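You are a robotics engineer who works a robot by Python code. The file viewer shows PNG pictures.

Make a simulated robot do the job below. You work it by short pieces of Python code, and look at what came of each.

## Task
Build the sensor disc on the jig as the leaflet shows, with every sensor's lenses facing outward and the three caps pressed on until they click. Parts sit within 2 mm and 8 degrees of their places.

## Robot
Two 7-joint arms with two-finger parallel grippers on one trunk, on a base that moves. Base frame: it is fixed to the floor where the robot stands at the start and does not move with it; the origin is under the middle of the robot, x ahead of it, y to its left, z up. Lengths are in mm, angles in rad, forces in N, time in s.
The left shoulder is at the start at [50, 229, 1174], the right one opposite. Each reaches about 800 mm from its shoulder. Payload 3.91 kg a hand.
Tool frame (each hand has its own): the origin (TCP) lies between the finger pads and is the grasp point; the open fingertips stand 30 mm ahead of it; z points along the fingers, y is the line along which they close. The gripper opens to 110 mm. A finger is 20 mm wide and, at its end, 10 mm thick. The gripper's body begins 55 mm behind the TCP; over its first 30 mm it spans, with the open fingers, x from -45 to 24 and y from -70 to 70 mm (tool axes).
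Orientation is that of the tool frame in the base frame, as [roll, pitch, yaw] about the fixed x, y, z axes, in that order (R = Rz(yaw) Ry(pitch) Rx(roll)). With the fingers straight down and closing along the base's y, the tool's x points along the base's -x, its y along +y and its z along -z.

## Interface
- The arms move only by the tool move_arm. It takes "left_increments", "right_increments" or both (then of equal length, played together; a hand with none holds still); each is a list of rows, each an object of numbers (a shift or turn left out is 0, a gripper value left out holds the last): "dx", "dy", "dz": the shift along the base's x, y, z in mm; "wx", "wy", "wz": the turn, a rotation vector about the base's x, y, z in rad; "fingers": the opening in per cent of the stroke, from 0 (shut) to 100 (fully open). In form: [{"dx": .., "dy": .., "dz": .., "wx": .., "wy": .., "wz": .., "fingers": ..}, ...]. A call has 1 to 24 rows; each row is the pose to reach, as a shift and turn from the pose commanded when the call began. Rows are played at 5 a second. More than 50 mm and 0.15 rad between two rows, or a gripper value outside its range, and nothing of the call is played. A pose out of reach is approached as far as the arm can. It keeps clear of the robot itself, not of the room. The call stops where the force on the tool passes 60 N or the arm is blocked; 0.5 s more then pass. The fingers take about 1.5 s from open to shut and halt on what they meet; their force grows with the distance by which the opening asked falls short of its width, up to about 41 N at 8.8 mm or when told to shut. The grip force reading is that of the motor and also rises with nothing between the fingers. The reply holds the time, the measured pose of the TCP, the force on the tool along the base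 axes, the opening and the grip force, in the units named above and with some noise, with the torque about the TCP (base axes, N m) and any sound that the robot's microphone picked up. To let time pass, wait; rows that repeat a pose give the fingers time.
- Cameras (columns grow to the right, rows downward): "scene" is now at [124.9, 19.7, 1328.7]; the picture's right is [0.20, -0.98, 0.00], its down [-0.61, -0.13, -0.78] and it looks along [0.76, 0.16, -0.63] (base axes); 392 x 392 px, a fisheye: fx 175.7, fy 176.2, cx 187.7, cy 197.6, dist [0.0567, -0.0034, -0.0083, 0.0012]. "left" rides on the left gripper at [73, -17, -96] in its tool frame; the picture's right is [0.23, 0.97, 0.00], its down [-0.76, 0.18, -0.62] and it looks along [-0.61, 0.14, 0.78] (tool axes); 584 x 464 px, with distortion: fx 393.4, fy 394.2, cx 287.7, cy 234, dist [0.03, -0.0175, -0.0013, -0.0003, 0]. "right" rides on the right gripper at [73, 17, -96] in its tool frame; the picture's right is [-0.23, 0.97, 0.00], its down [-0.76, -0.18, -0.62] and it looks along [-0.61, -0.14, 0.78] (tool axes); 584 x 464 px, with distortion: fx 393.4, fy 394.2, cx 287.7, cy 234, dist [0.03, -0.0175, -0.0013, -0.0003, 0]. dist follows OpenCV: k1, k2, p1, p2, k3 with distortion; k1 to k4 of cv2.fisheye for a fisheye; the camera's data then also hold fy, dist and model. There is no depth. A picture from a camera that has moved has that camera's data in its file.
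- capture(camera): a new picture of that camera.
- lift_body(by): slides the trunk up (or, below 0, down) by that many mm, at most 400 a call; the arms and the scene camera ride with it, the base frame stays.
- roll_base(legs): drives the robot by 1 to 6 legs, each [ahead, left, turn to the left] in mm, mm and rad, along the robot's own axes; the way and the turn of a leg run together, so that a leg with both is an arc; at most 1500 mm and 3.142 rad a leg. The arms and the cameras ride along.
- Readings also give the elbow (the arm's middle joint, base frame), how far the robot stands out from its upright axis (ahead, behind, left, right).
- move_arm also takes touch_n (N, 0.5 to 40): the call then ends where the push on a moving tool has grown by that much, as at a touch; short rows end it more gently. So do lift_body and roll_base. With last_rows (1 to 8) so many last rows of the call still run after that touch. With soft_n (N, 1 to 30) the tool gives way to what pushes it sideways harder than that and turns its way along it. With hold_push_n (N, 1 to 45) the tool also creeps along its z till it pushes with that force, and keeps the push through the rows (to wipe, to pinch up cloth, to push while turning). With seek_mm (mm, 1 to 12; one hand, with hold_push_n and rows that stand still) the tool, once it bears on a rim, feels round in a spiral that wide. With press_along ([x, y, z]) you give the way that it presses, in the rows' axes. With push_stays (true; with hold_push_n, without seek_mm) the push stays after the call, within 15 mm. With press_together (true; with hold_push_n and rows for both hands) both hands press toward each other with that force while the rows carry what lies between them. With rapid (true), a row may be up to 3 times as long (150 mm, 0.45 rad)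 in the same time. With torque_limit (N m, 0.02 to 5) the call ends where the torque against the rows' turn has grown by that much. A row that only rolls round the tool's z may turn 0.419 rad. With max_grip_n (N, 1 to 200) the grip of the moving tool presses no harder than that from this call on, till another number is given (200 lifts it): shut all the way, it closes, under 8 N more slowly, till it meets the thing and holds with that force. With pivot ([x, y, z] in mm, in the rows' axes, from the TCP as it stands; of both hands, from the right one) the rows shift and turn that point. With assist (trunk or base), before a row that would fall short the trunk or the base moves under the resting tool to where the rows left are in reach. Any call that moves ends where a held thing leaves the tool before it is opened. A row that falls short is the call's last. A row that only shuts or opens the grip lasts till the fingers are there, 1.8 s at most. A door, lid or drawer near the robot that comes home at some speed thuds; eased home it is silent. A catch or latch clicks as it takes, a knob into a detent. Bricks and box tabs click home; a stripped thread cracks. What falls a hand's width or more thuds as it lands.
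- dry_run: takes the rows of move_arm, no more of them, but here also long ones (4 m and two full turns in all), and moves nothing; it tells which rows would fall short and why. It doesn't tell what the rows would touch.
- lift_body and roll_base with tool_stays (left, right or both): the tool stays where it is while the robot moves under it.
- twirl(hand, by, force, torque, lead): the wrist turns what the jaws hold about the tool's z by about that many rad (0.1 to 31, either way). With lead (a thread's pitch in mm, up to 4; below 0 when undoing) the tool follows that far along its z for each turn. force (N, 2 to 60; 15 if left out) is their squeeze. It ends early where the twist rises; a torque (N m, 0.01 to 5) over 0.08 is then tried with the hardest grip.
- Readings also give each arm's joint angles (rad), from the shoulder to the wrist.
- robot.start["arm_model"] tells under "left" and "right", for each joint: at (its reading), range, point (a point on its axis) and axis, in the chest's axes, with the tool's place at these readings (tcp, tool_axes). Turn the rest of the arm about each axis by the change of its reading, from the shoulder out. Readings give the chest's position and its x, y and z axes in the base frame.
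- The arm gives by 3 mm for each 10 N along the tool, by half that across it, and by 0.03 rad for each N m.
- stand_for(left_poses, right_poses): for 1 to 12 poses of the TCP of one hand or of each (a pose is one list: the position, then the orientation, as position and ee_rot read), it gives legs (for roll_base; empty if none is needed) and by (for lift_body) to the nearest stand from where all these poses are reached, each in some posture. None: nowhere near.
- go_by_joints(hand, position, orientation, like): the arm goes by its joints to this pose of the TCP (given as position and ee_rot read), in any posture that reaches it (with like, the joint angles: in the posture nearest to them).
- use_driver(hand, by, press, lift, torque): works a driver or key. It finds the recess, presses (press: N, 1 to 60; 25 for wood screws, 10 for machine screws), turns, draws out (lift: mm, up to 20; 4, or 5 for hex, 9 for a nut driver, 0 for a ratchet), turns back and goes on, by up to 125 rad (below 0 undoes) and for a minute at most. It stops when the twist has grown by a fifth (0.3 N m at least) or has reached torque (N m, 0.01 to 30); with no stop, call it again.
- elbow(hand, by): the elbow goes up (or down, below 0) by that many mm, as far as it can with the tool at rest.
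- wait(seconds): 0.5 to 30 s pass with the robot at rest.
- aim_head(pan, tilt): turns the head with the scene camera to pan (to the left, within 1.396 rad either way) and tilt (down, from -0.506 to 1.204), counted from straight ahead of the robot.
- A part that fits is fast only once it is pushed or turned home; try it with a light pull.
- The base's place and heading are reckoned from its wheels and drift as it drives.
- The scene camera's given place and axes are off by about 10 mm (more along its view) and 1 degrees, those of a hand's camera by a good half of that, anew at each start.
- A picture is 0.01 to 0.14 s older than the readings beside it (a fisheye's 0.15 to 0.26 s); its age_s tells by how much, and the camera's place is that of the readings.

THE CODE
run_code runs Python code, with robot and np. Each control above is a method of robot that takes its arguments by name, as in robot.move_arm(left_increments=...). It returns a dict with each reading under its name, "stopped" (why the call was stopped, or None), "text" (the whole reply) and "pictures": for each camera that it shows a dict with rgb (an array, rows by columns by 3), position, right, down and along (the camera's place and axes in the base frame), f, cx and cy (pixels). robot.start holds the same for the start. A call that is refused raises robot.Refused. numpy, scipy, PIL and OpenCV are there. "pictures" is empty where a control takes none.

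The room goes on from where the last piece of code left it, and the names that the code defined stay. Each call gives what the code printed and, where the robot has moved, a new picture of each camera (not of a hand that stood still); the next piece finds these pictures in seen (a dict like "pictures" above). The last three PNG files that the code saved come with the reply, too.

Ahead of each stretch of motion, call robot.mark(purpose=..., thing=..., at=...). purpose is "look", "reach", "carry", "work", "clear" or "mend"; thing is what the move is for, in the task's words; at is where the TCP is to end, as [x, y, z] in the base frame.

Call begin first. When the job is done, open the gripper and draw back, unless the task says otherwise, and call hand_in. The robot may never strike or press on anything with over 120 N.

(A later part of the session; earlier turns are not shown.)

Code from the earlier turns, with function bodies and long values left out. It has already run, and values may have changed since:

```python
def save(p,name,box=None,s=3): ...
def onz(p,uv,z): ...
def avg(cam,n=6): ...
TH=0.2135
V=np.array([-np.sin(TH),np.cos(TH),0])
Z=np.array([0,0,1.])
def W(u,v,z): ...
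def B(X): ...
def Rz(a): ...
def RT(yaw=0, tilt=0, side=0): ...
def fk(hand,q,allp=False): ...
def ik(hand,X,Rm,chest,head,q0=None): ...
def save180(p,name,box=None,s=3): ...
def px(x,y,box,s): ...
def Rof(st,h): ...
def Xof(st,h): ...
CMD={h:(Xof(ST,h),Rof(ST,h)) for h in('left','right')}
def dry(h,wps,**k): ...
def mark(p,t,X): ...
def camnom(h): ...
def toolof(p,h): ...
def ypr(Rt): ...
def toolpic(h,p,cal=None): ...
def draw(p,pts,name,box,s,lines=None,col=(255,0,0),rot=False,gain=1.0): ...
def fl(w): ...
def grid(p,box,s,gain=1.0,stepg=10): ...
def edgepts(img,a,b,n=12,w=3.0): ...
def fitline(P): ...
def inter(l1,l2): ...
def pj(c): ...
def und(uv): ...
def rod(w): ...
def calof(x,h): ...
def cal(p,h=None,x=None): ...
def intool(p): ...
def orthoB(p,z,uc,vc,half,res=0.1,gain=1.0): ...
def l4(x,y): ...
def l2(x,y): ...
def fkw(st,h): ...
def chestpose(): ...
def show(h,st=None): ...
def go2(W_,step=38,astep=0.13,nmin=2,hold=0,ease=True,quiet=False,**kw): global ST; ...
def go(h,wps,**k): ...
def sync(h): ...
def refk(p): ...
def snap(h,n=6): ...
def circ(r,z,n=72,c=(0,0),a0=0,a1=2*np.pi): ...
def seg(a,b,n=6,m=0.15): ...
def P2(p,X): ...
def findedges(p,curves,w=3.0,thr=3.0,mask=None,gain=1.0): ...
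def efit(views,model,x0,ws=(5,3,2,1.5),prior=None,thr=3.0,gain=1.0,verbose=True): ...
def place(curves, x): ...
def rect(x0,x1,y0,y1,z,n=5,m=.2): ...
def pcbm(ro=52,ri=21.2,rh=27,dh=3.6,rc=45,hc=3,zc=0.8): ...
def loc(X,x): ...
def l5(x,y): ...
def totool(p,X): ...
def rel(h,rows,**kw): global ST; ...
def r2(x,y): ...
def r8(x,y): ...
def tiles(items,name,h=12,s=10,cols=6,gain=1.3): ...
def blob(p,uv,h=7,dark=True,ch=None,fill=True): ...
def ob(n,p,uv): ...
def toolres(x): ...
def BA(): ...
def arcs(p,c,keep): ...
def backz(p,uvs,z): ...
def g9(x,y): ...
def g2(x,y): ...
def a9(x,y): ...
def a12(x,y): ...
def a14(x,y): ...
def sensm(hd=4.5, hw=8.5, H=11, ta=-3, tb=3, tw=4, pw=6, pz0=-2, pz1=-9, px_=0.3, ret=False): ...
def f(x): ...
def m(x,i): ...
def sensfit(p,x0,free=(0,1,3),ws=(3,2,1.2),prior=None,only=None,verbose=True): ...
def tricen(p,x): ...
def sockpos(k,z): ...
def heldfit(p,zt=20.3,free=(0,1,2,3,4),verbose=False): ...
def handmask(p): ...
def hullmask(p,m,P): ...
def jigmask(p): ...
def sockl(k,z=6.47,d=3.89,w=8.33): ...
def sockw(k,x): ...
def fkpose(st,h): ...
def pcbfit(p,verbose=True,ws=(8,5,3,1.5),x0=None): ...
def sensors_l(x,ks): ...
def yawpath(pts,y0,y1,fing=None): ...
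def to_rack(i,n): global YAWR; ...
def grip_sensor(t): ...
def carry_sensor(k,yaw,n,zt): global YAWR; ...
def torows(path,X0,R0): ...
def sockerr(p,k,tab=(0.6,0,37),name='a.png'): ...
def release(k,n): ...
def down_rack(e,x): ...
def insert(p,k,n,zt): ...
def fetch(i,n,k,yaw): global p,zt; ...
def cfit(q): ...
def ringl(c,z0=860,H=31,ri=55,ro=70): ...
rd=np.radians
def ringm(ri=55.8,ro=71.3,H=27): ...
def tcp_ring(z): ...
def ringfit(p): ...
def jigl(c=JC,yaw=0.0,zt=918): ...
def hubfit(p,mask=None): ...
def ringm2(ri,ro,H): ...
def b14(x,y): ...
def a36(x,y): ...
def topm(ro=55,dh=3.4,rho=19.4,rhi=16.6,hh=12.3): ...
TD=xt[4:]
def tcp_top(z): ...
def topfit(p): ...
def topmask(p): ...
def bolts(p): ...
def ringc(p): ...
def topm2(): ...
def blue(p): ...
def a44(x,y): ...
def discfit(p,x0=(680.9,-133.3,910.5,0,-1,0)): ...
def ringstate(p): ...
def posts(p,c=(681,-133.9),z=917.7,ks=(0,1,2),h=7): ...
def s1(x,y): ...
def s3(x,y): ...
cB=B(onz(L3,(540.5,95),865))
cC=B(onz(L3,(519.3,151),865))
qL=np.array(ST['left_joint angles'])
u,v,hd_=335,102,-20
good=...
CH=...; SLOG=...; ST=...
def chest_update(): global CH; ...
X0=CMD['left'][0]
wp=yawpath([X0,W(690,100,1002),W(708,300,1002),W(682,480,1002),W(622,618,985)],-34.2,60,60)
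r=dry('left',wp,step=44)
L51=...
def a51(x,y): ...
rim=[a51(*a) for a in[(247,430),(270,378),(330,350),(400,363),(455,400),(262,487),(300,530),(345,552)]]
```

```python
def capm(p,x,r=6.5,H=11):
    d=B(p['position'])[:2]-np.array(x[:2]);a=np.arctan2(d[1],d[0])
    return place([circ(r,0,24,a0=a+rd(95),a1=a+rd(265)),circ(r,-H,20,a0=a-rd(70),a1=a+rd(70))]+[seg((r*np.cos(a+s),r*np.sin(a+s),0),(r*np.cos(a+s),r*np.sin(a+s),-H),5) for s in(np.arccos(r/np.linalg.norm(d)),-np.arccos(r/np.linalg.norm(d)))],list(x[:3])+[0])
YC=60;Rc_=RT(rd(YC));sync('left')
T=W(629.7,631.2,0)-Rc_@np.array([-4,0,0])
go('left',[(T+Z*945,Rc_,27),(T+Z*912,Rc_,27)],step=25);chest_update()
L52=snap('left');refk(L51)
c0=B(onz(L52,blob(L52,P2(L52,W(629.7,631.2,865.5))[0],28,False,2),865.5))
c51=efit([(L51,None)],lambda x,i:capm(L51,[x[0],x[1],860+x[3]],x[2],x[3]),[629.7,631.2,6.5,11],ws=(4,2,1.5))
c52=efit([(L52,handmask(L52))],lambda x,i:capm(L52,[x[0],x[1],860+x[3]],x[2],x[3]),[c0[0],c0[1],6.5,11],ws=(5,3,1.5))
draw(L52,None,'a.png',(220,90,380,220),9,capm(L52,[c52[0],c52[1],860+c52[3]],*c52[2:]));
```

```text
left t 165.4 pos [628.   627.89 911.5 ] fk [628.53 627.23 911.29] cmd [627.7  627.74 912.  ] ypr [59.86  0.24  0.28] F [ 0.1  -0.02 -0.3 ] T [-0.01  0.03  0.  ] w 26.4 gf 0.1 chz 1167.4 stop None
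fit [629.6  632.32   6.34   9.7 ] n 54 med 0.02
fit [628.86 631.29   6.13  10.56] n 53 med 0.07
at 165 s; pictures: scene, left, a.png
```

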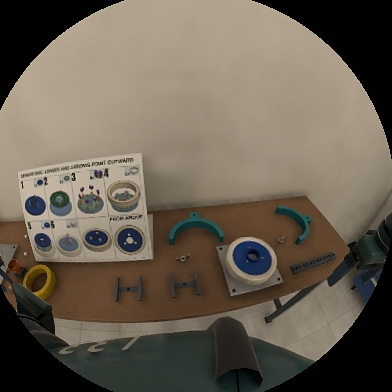

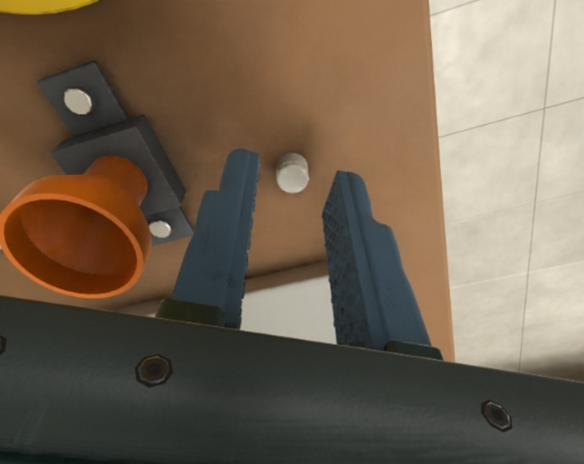

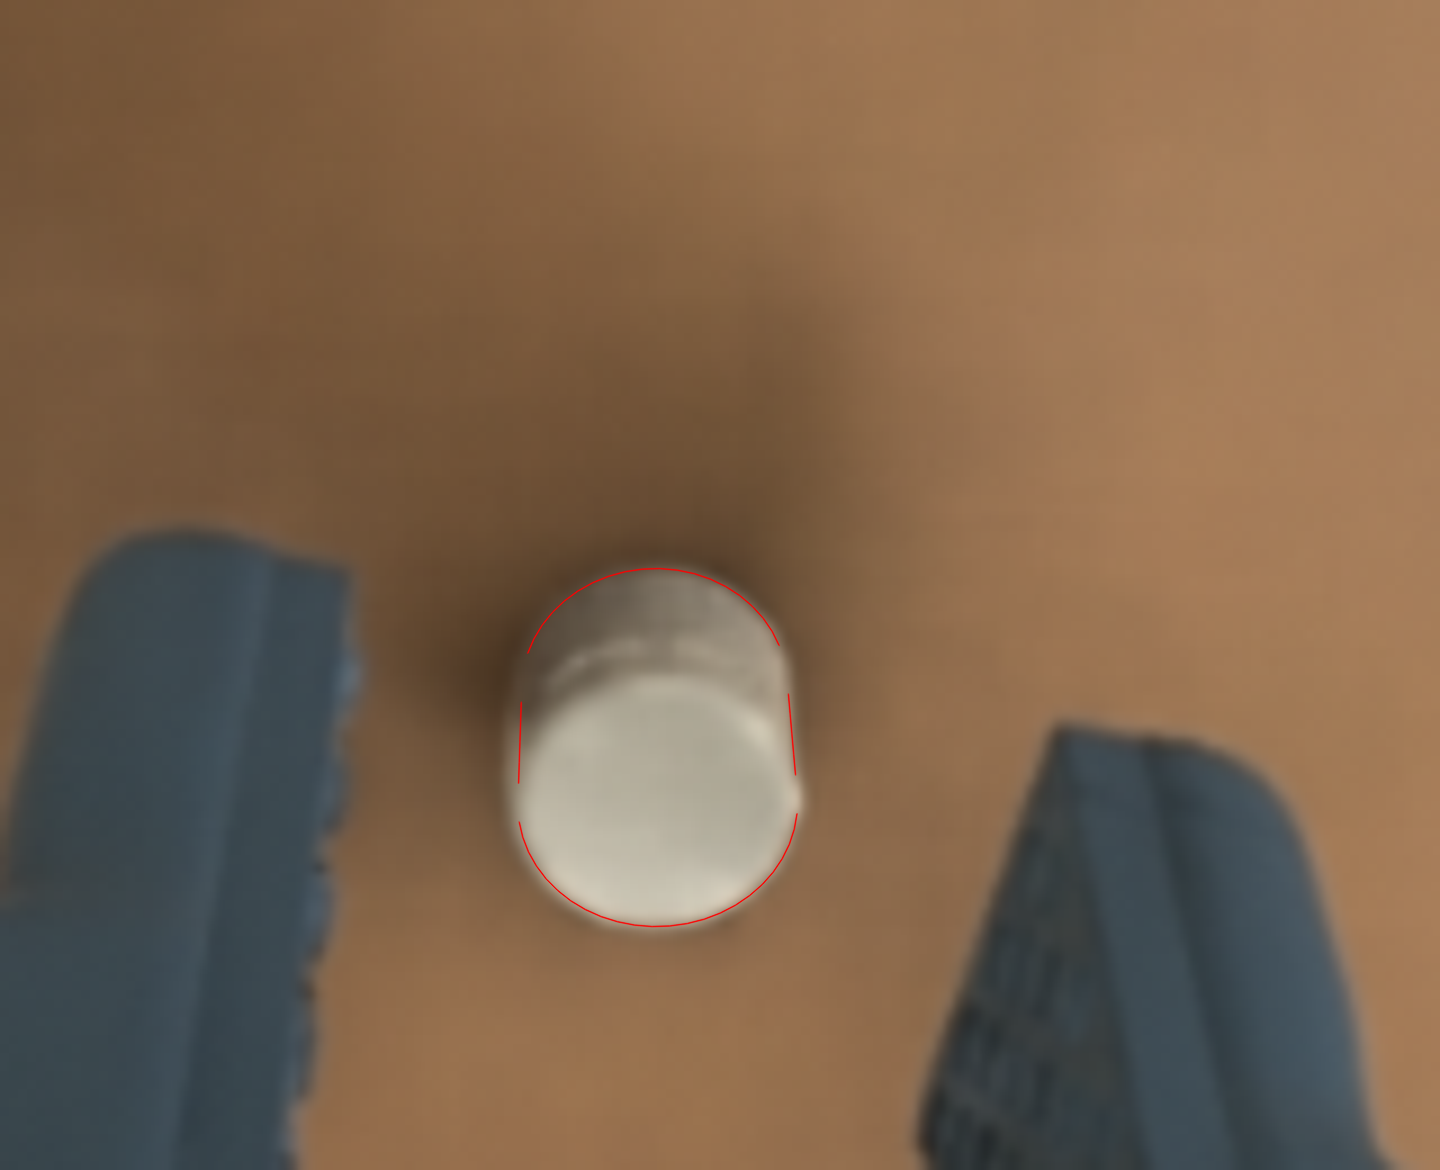

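```python
CR,CHH=6.2,10.6
def capfit(p,c,z=860+CHH,arcs=(0,1,2,3)):
    def m(x,i): cs=capm(p,[x[0],x[1],z],CR,CHH);return [cs[j] for j in arcs]
    mk=handmask(dict(p,st=dict(p['st'],left_grip_width=max(18.1,p['st']['left_grip_width']))))
    return efit([(p,mk)],m,c[:2],ws=(5,3,1.5))
def grab_cap(p,c,ox):
    e=B(W(c[0],c[1],860)-(p['X']+p['Rt']@np.array([ox,0,32.])));print('err',e);e[:2]*=.8
    sync('left');rel('left',[(e[0],e[1],-4,20),(e[0],e[1],-9,20),(e[0],e[1],e[2]+5,20),(e[0],e[1],e[2]+2,20),(e[0],e[1],e[2],20)],touch_n=5)
    p=snap('left');c=capfit(p,c);t=totool(p,W(c[0],c[1],860));print('cap foot in tool',t)
    if ST['stopped'] or abs(t[0]-ox)>1.6 or abs(t[1])>2 or not 30.6<t[2]<33.8: return None
    rel('left',[(0,0,0,0),(0,0,0,0)],max_grip_n=200)
    p=snap('left');return (totool(p,W(c[0],c[1],860))[2]+t[2])/2
def heldcap(p,zb,ox,name='b.png'):
    X=B(p['X']+p['Rt']@np.array([ox,0,zb-CHH]))
    d=B(p['position'])[:2]-X[:2];a=np.arctan2(d[1],d[0])
    def m(x,i): return place([circ(CR,0,20,a0=a+rd(130),a1=a+rd(230)),circ(CR,-CHH,20,a0=a-rd(45),a1=a+rd(45))],[x[0],x[1],X[2],0])
    x=efit([(p,None)],m,X[:2],ws=(5,3,1.5));t=totool(p,W(x[0],x[1],X[2]-CHH));print('held foot',t)
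    if name: draw(p,None,name,(210,140,370,260),7,m(x,0))
    return t
zb=grab_cap(L52,c52,-4);print(zb)
if zb:
    mark("carry","cap 1",W(669,-105,942))
    sync('left');rel('left',[(0,0,6),(0,0,20),(0,0,40)])
    L53=snap('left');CT=heldcap(L53,zb,-4)
```

```text
err [ -1.16   0.52 -19.59]
left t 166.7 pos [627.29 628.87 892.1 ] fk [626.71 628.55 891.51] cmd [627.28 627.75 892.01] ypr [59.83  0.22  0.36] F [-0.39  0.08 -0.5 ] T [-0.    0.03 -0.05] w 20.5 gf 0.0 chz 1167.4 stop None
fit [628.98 631.8 ] n 53 med 0.12
cap foot in tool [-4.08 -0.52 31.49]
left t 167.4 pos [627.29 628.87 892.1 ] fk [627.23 628.36 891.57] cmd [627.28 627.75 892.01] ypr [59.83  0.2   0.25] F [-0.03  0.82 -0.2 ] T [ 0.    0.01 -0.02] w 12.0 gf 41.0 chz 1167.4 stop None
31.52352439382522
left t 168.4 pos [626.25 627.86 932.3 ] fk [626.15 629.47 932.41] cmd [627.23 628.36 931.57] ypr [59.99  0.1   0.25] F [ 0.2   0.47 -1.1 ] T [0.   0.01 0.01] w 12.0 gf 40.9 chz 1167.4 stop None
fit [628.09 633.12] n 39 med 0.12
held foot [-4.18  0.01 31.52]
at 168 s; pictures: scene, left, b.png
```

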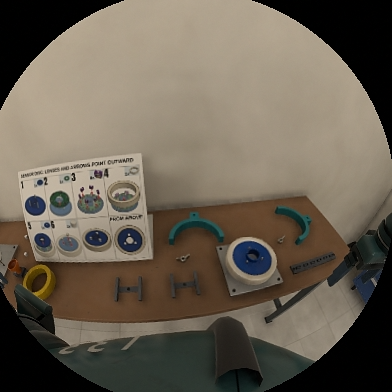

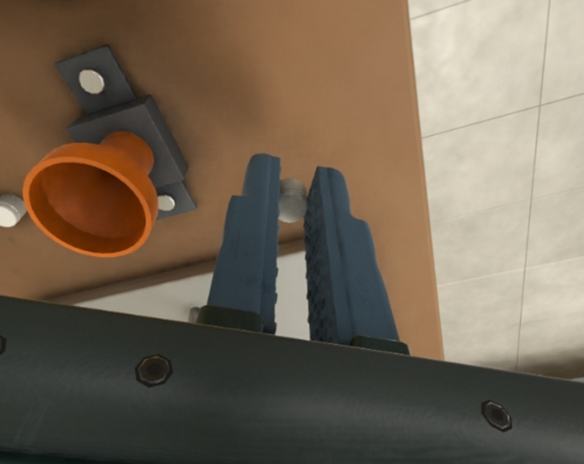

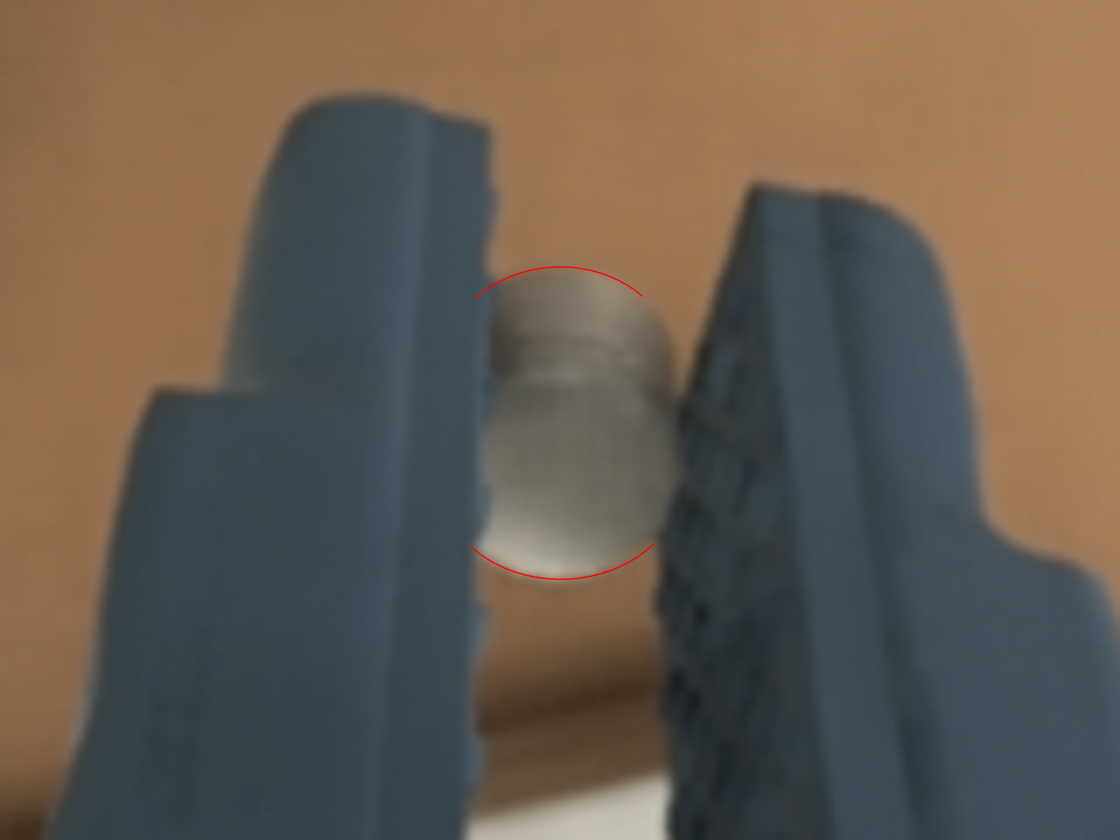

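```python
JC2=np.array([684.4,-131.9]);PZ=917.7
def postpos(k,z): a=rd(120*k+.4);return W(JC2[0]+27*np.cos(a),JC2[1]+27*np.sin(a),z)
def carry_cap(k,yaw,y0,first):
    Rk=RT(rd(yaw));sync('left');X0=CMD['left'][0];T=postpos(k,0)-Rk@CT
    pts=[X0]+first+[W(708,300,1000),W(700,100,998),T+Z*960+V*40,T+Z*948]
    wp=yawpath(pts,y0,yaw)+[(T+Z*936,Rk)]
    r=dry('left',wp,step=44)
    if 'every row' not in r['text']: return None
    go('left',wp,step=44);chest_update();return snap('left')
def posterr(p,k,name='a.png'):
    X=postpos(k,PZ);uv=blob(p,P2(p,X)[0],9,False,0);P=onz(p,uv,PZ)
    e=B(P-(p['X']+p['Rt']@CT));print('post',B(P),'err',e)
    draw(p,[P,X],name,(200,90,400,260),7,gain=1.3);return e
L54=carry_cap(2,60,60,[W(630,620,975),W(682,480,1000)])
e=posterr(L54,2);x54=discfit(L54,(*JC2,909.9,0,0,0))
```

```text
every row is in reach
left t 173.1 pos [ 670.31 -160.06  967.4 ] fk [ 671.24 -159.74  967.86] cmd [ 668.98 -159.    967.52] ypr [60.13 -0.01  0.09] F [ 0.19  0.88 -0.1 ] T [ 0.    0.01 -0.04] w 12.0 gf 41.1 chz 1167.9 stop None
post [ 671.33 -156.44  917.7 ] err [ -2.01  -0.18 -18.67]
fit [ 684.69 -132.38  910.64   -0.     -0.03    0.01] n 96 med 0.02
at 173 s; pictures: scene, left, a.png
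```

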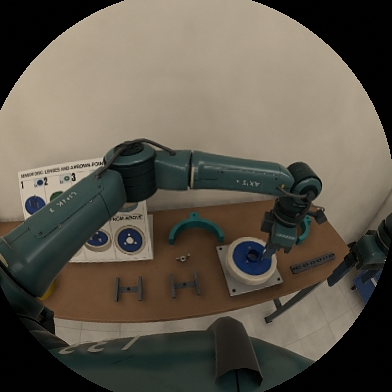

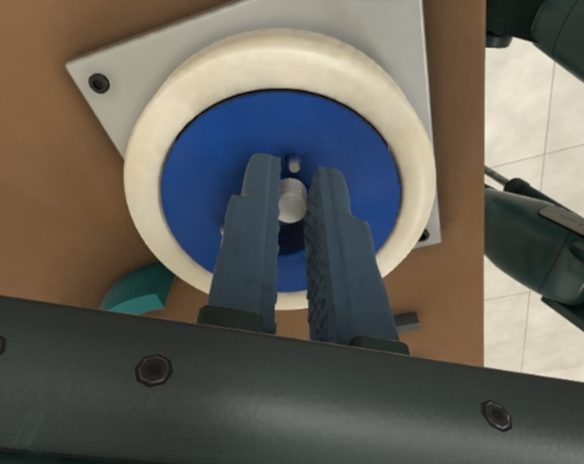

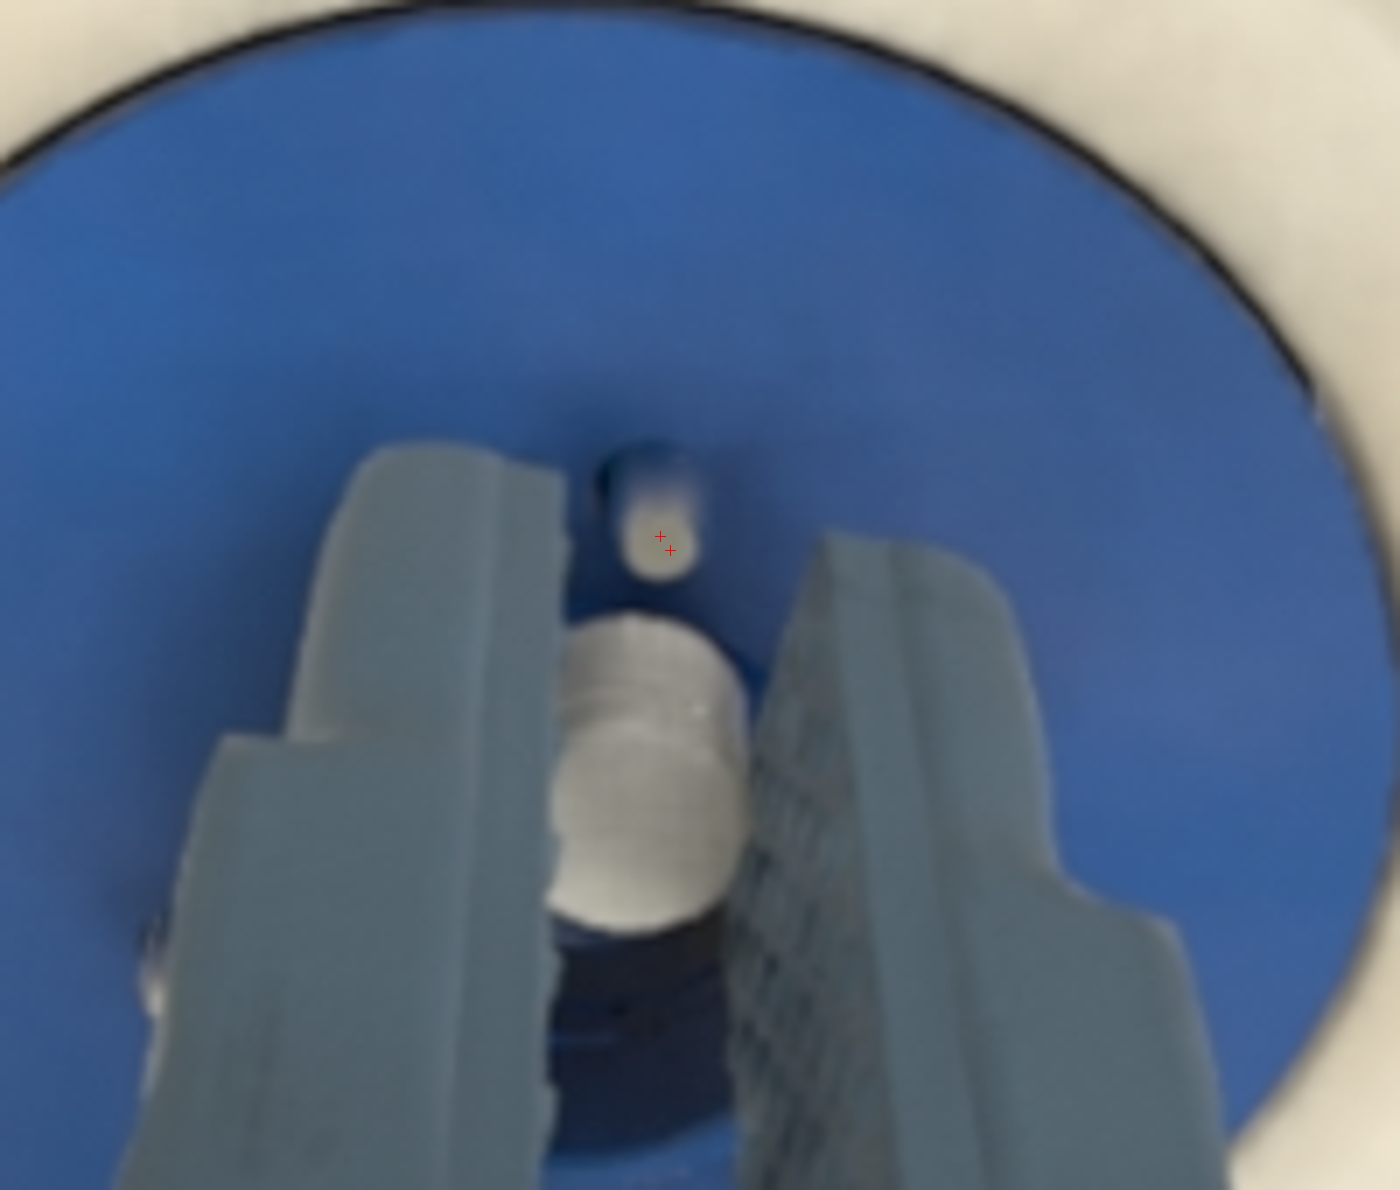

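```python
POFF={2:np.array([-13.4,-23.8]),1:np.array([-13.85,23.0]),0:np.array([26.75,0.05])}
def caperr(p,k):
    x=efit([(blue(p),handmask(p))],lambda x,i:place([circ(TD[0],0,140)],list(x)+[0]),(*JC2,910.3),ws=(8,5,3,1.5),prior=[5,5,3])
    P=W(*(x[:2]+POFF[k]),x[2]);e=B(P-(p['X']+p['Rt']@CT));print('err to seat',e);return e
e=caperr(L54,2);e[:2]*=.85
sync('left');rel('left',[(e[0],e[1],-2),(e[0],e[1],-6),(e[0],e[1],-11),(e[0],e[1],e[2]+12.5),(e[0],e[1],e[2]+11)],touch_n=4)
L55=snap('left');e=caperr(L55,2)
draw(L55,None,'a.png',(200,90,400,260),6,gain=1.3);
```

```text
fit [ 684.69 -132.39  910.67] n 95 med 0.01
err to seat [ -2.05   0.07 -25.7 ]
left t 174.4 pos [ 669.2  -160.43  954.1 ] fk [ 668.7  -159.76  954.19] cmd [ 669.56 -159.88  953.19] ypr [59.93 -0.01  0.16] F [-0.34 -0.64 -0.5 ] T [-0.    0.03  0.01] w 12.0 gf 41.3 chz 1167.9 stop None
fit [ 683.48 -132.71  910.78] n 95 med 0.01
err to seat [ -0.64  -0.43 -11.89]
at 174 s; pictures: scene, left, a.png
```

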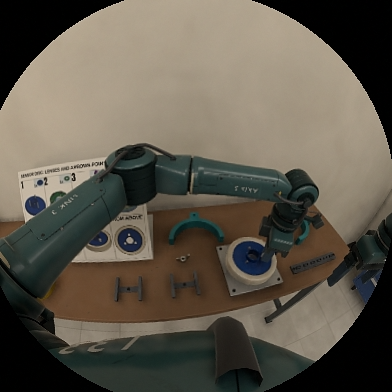

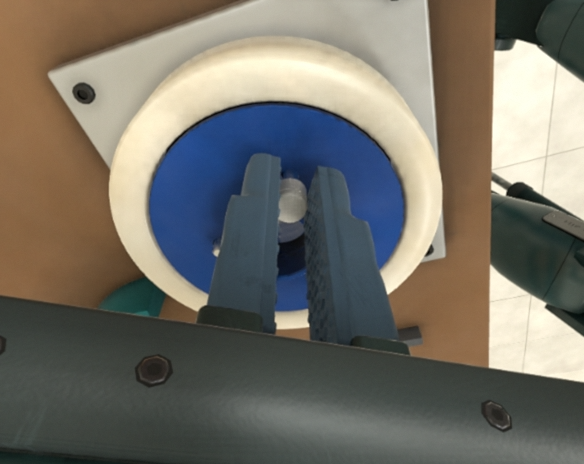

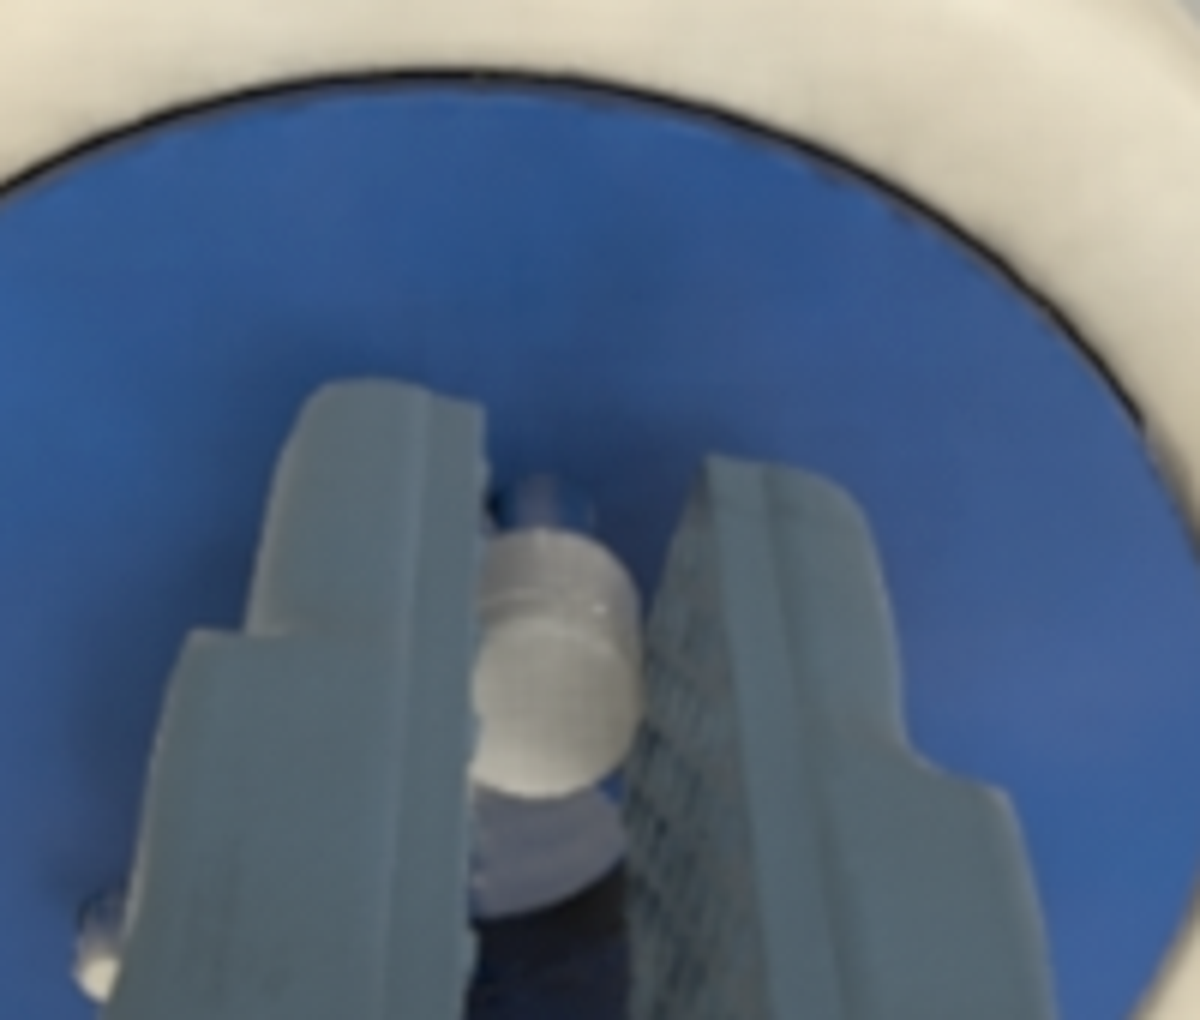

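```python
mark("work","cap 1",postpos(2,941.5))
e[:2]*=.7;sync('left')
rel('left',[(e[0],e[1],-z) for z in np.arange(1,15.1,1)],touch_n=6)
L56=snap('left');e=caperr(L56,2);heldcap(L56,zb,-4,None)
draw(L56,None,'a.png',(200,90,400,260),6,gain=1.3);
```

```text
left t 177.8 pos [ 668.6  -159.89  942.3 ] fk [ 667.69 -160.07  943.26] cmd [ 667.69 -160.07  943.26] ypr [59.87 -0.18  0.18] F [-0.2  -0.47  2.1 ] T [0.   0.01 0.01] w 12.0 gf 40.3 chz 1167.8 stop stopped in row 14 (left hand): the force on the tool changed by as much as was asked; the commanded pose now lies on the row's line, as far along as the tool got
    ["stopped in row 14 (left hand): the force on the tool changed by as much as was asked; the commanded pose now lies on the row's line, as far along as the tool got"]
fit [ 683.38 -132.28  909.98] n 94 med 0.01
err to seat [ 0.23  0.24 -1.77]
fit [ 669.78 -156.31] n 40 med 0.09
held foot [-4.2  -0.01 31.52]
at 178 s; pictures: scene, left, a.png
```

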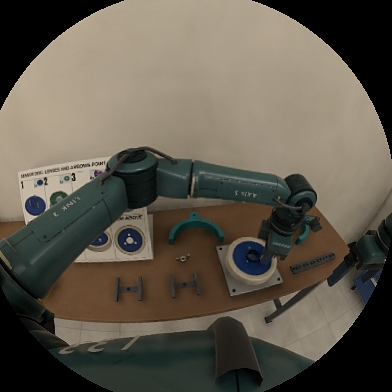

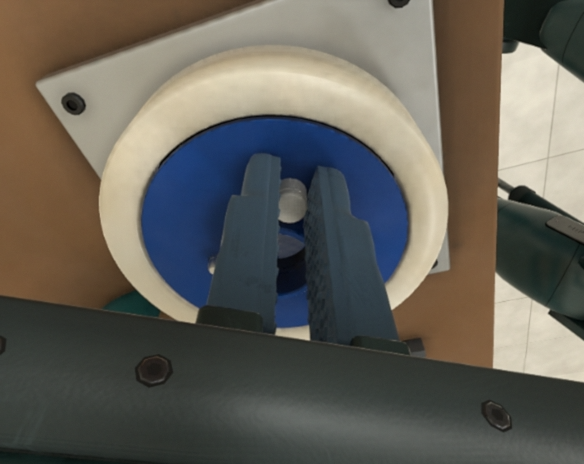

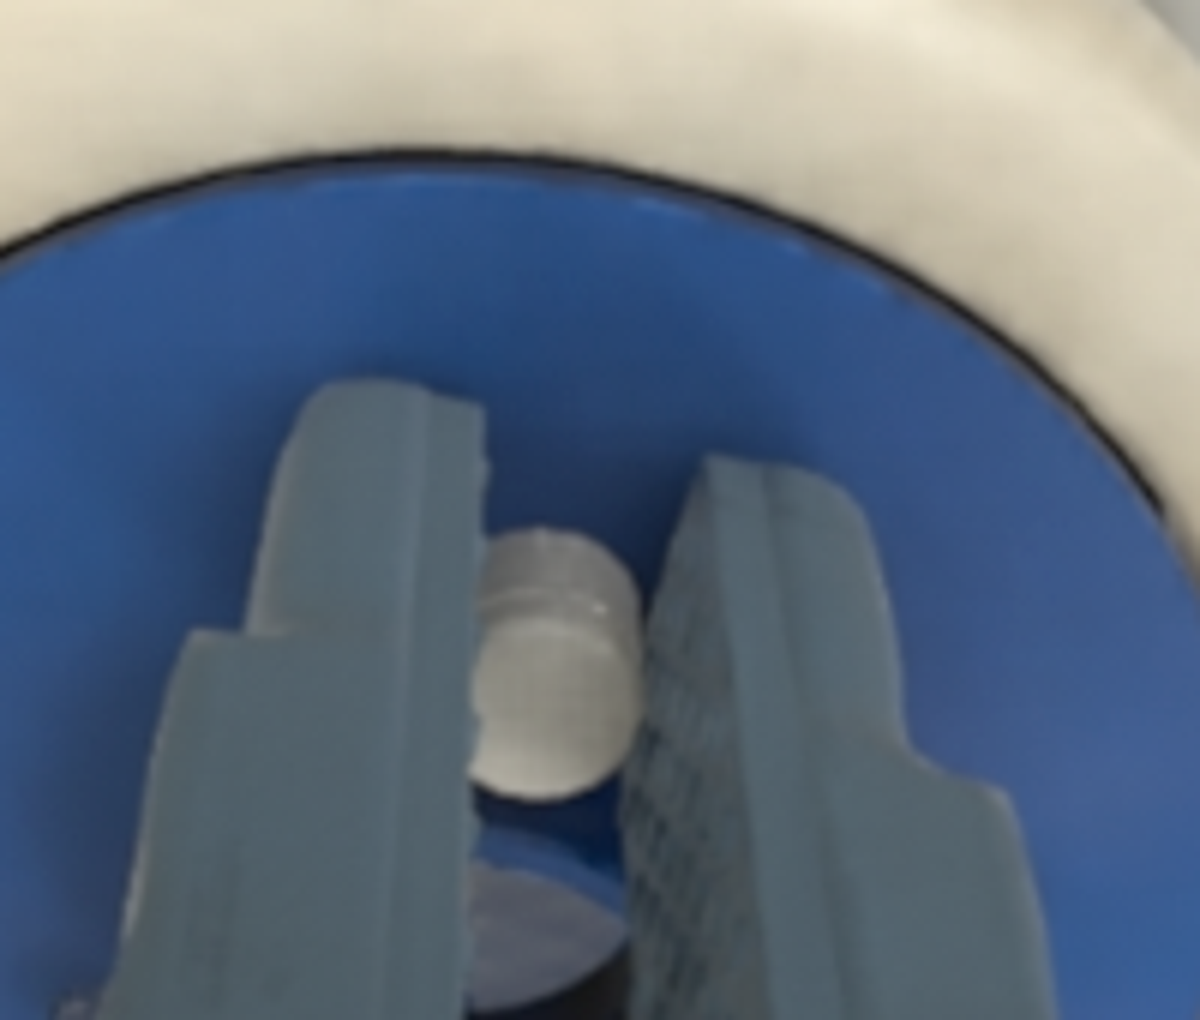

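```python
rel('left',[(0,0,-z) for z in np.arange(1,11.1,1)],touch_n=24)
print(ST['text'])
L57=snap('left');e=caperr(L57,2);heldcap(L57,zb,-4,None)
draw(L57,None,'a.png',(200,90,400,260),6,gain=1.3);
```

```text
left t 180.2 pos [ 668.68 -160.94  942.9 ] fk [ 668.45 -161.28  942.36] cmd [ 667.69 -160.07  932.26] ypr [60.02 -0.19  0.17] F [ 0.29  4.64 21.  ] T [ 0.2  -0.05  0.03] w 12.0 gf 40.6 chz 1167.6 stop None
    ['heard: snap']
t: 180.2
left_position: [687.6, -15.6, 942.9]
left_ee_rot: [-3.141, 0.004, -1.88]
left_contact_force: [-0.7, 4.6, 21.0]
left_torque: [0.21, -0.01, 0.03]
left_grip_width: 12.0
left_grip_force: 40.6
left_joint angles: [1.536, -0.168, -1.648, 1.302, -1.583, 1.497, -0.278]
left_elbow: [677.6, 281.5, 1155.6]
right_position: [557.1, -173.0, 1030.2]
right_ee_rot: [-3.138, 0.0, 3.022]
right_contact_force: [0.5, 0.1, 0.1]
right_torque: [-0.02, -0.02, 0.0]
right_grip_width: 100.3
right_grip_force: 0.1
right_joint angles: [1.649, 1.475, -1.433, 2.386, -1.407, 1.717, -2.231]
right_elbow: [335.2, -372.2, 1172.8]
left joints allow a turn about the tool's z of: [2.618, -3.316]
trunk travel left (down, up): [-387.0, 116.0]
robot x, y, heading: [307.9, 174.5, -0.13]
stands out: [460.0, 295.0, 295.0, 597.0]
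chest position: [307.0, 174.1, 1167.6]
chest axes: [[0.9915, -0.1305, 0.0016], [0.1305, 0.9915, -0.0009], [-0.0014, 0.0011, 1.0]]
head pan, tilt: [0.202, 0.675]
heard: snap
fit [ 683.96 -133.81  910.15] n 93 med 0.12
err to seat [ 0.06 -0.1  -0.7 ]
fit [ 670.52 -157.51] n 40 med 0.08
held foot [-4.2  -0.   31.52]
at 180 s; pictures: scene, a.png
```

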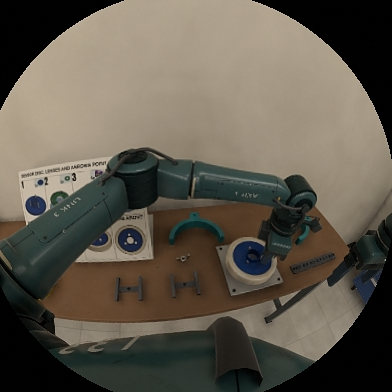

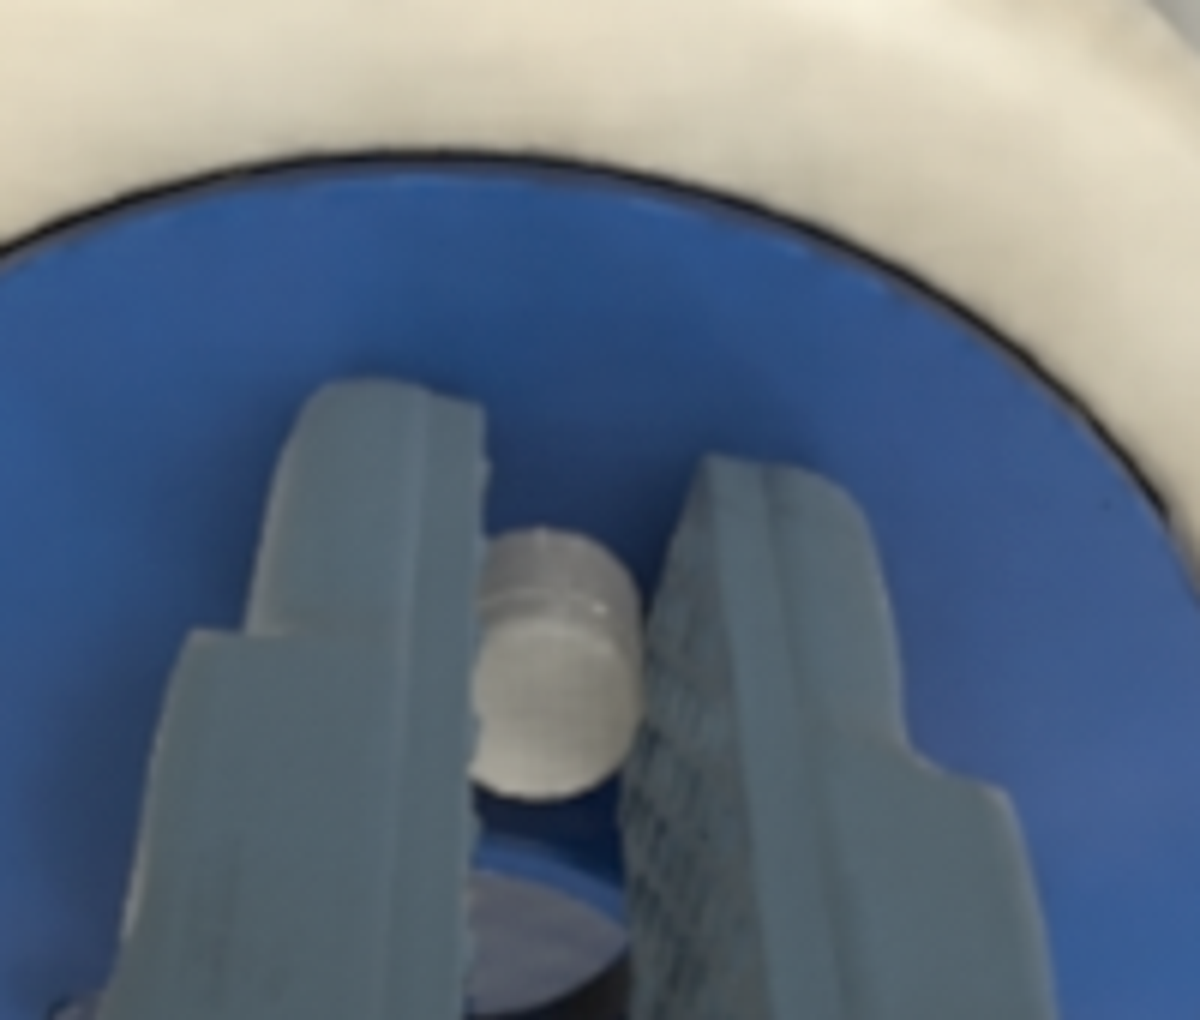

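```python
rel('left',[(0,0,z) for z in (4,8,10,11,11.6,11.6,11.6)])
L58=snap('left');e=caperr(L58,2);x=discfit(L58,(*JC2,910.2,0,0,0))
```

```text
left t 181.7 pos [ 668.68 -160.94  943.2 ] fk [ 668.42 -159.85  942.74] cmd [ 667.69 -160.07  943.86] ypr [59.98 -0.    0.19] F [ 0.66  0.68 -2.5 ] T [-0.05  0.06 -0.01] w 12.0 gf 41.5 chz 1167.0 stop None
fit [ 683.87 -132.43  910.39] n 92 med 0.1
err to seat [ 0.06 -0.06 -0.83]
fit [ 683.88 -132.47  910.44    0.      0.15   -0.07] n 98 med 0.09
at 182 s; pictures: scene
```

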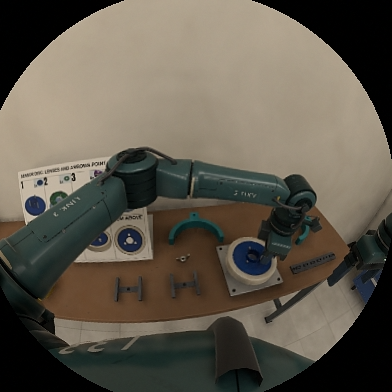

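```python
def leave_cap(k,n):
    mark("clear","cap %d"%n,postpos(k,975))
    rel('left',[(0,0,-.8),(0,0,-.8,19),(0,0,4,19),(0,0,16,19),(0,0,32,19)])
def to_cap(c,yaw,y0,ox,n,via):
    Rk=RT(rd(yaw));T=W(c[0],c[1],0)-Rk@np.array([ox,0,0])
    mark("reach","cap %d"%n,T+Z*892);sync('left');X0=CMD['left'][0]
    wp=yawpath([X0,X0+W(4,50,18),W(700,100,998),W(708,300,1000),W(695,480,1000)]+via,y0,yaw,27)+[(T+Z*975,Rk,27),(T+Z*945,Rk,27)]
    r=dry('left',wp,step=44)
    if 'every row' not in r['text']: return None
    go('left',wp,step=44);chest_update();return snap('left')
leave_cap(2,1)
L59=snap('left');x=discfit(L59,(*JC2,910.2,0,0,0));draw(L59,None,'c.png',(110,10,450,320),3.5)
L60=to_cap([768.6,622.8],72,60,4,2,[W(725,618,1000)])
S6=avg('scene',8);save(S6,'b.png',(0,150,130,320),7)
draw(L60,None,'a.png',(0,0,584,380),2.5);print(B(ST['left_elbow']))
```

```text
left t 183.4 pos [ 667.98 -159.45  975.4 ] fk [ 667.21 -160.01  975.73] cmd [ 667.69 -160.07  975.86] ypr [59.94  0.03  0.21] F [ 0.8 -1.5 -1. ] T [-0.01 -0.01  0.01] w 18.9 gf 0.0 chz 1167.1 stop None
fit [ 682.87 -132.98  909.93    0.     -0.05    0.08] n 110 med 0.07
every row is in reach
left t 188.0 pos [769.78 627.24 947.2 ] fk [770.43 625.97 946.26] cmd [769.84 626.6  945.  ] ypr [71.83  0.1  -0.23] F [ 0.37 -0.18  0.3 ] T [-0.01  0.04 -0.04] w 26.6 gf 0.0 chz 1167.5 stop None
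[ 472.93  613.52 1160.  ]
at 188 s; pictures: scene, left, c.png, b.png, a.png
```

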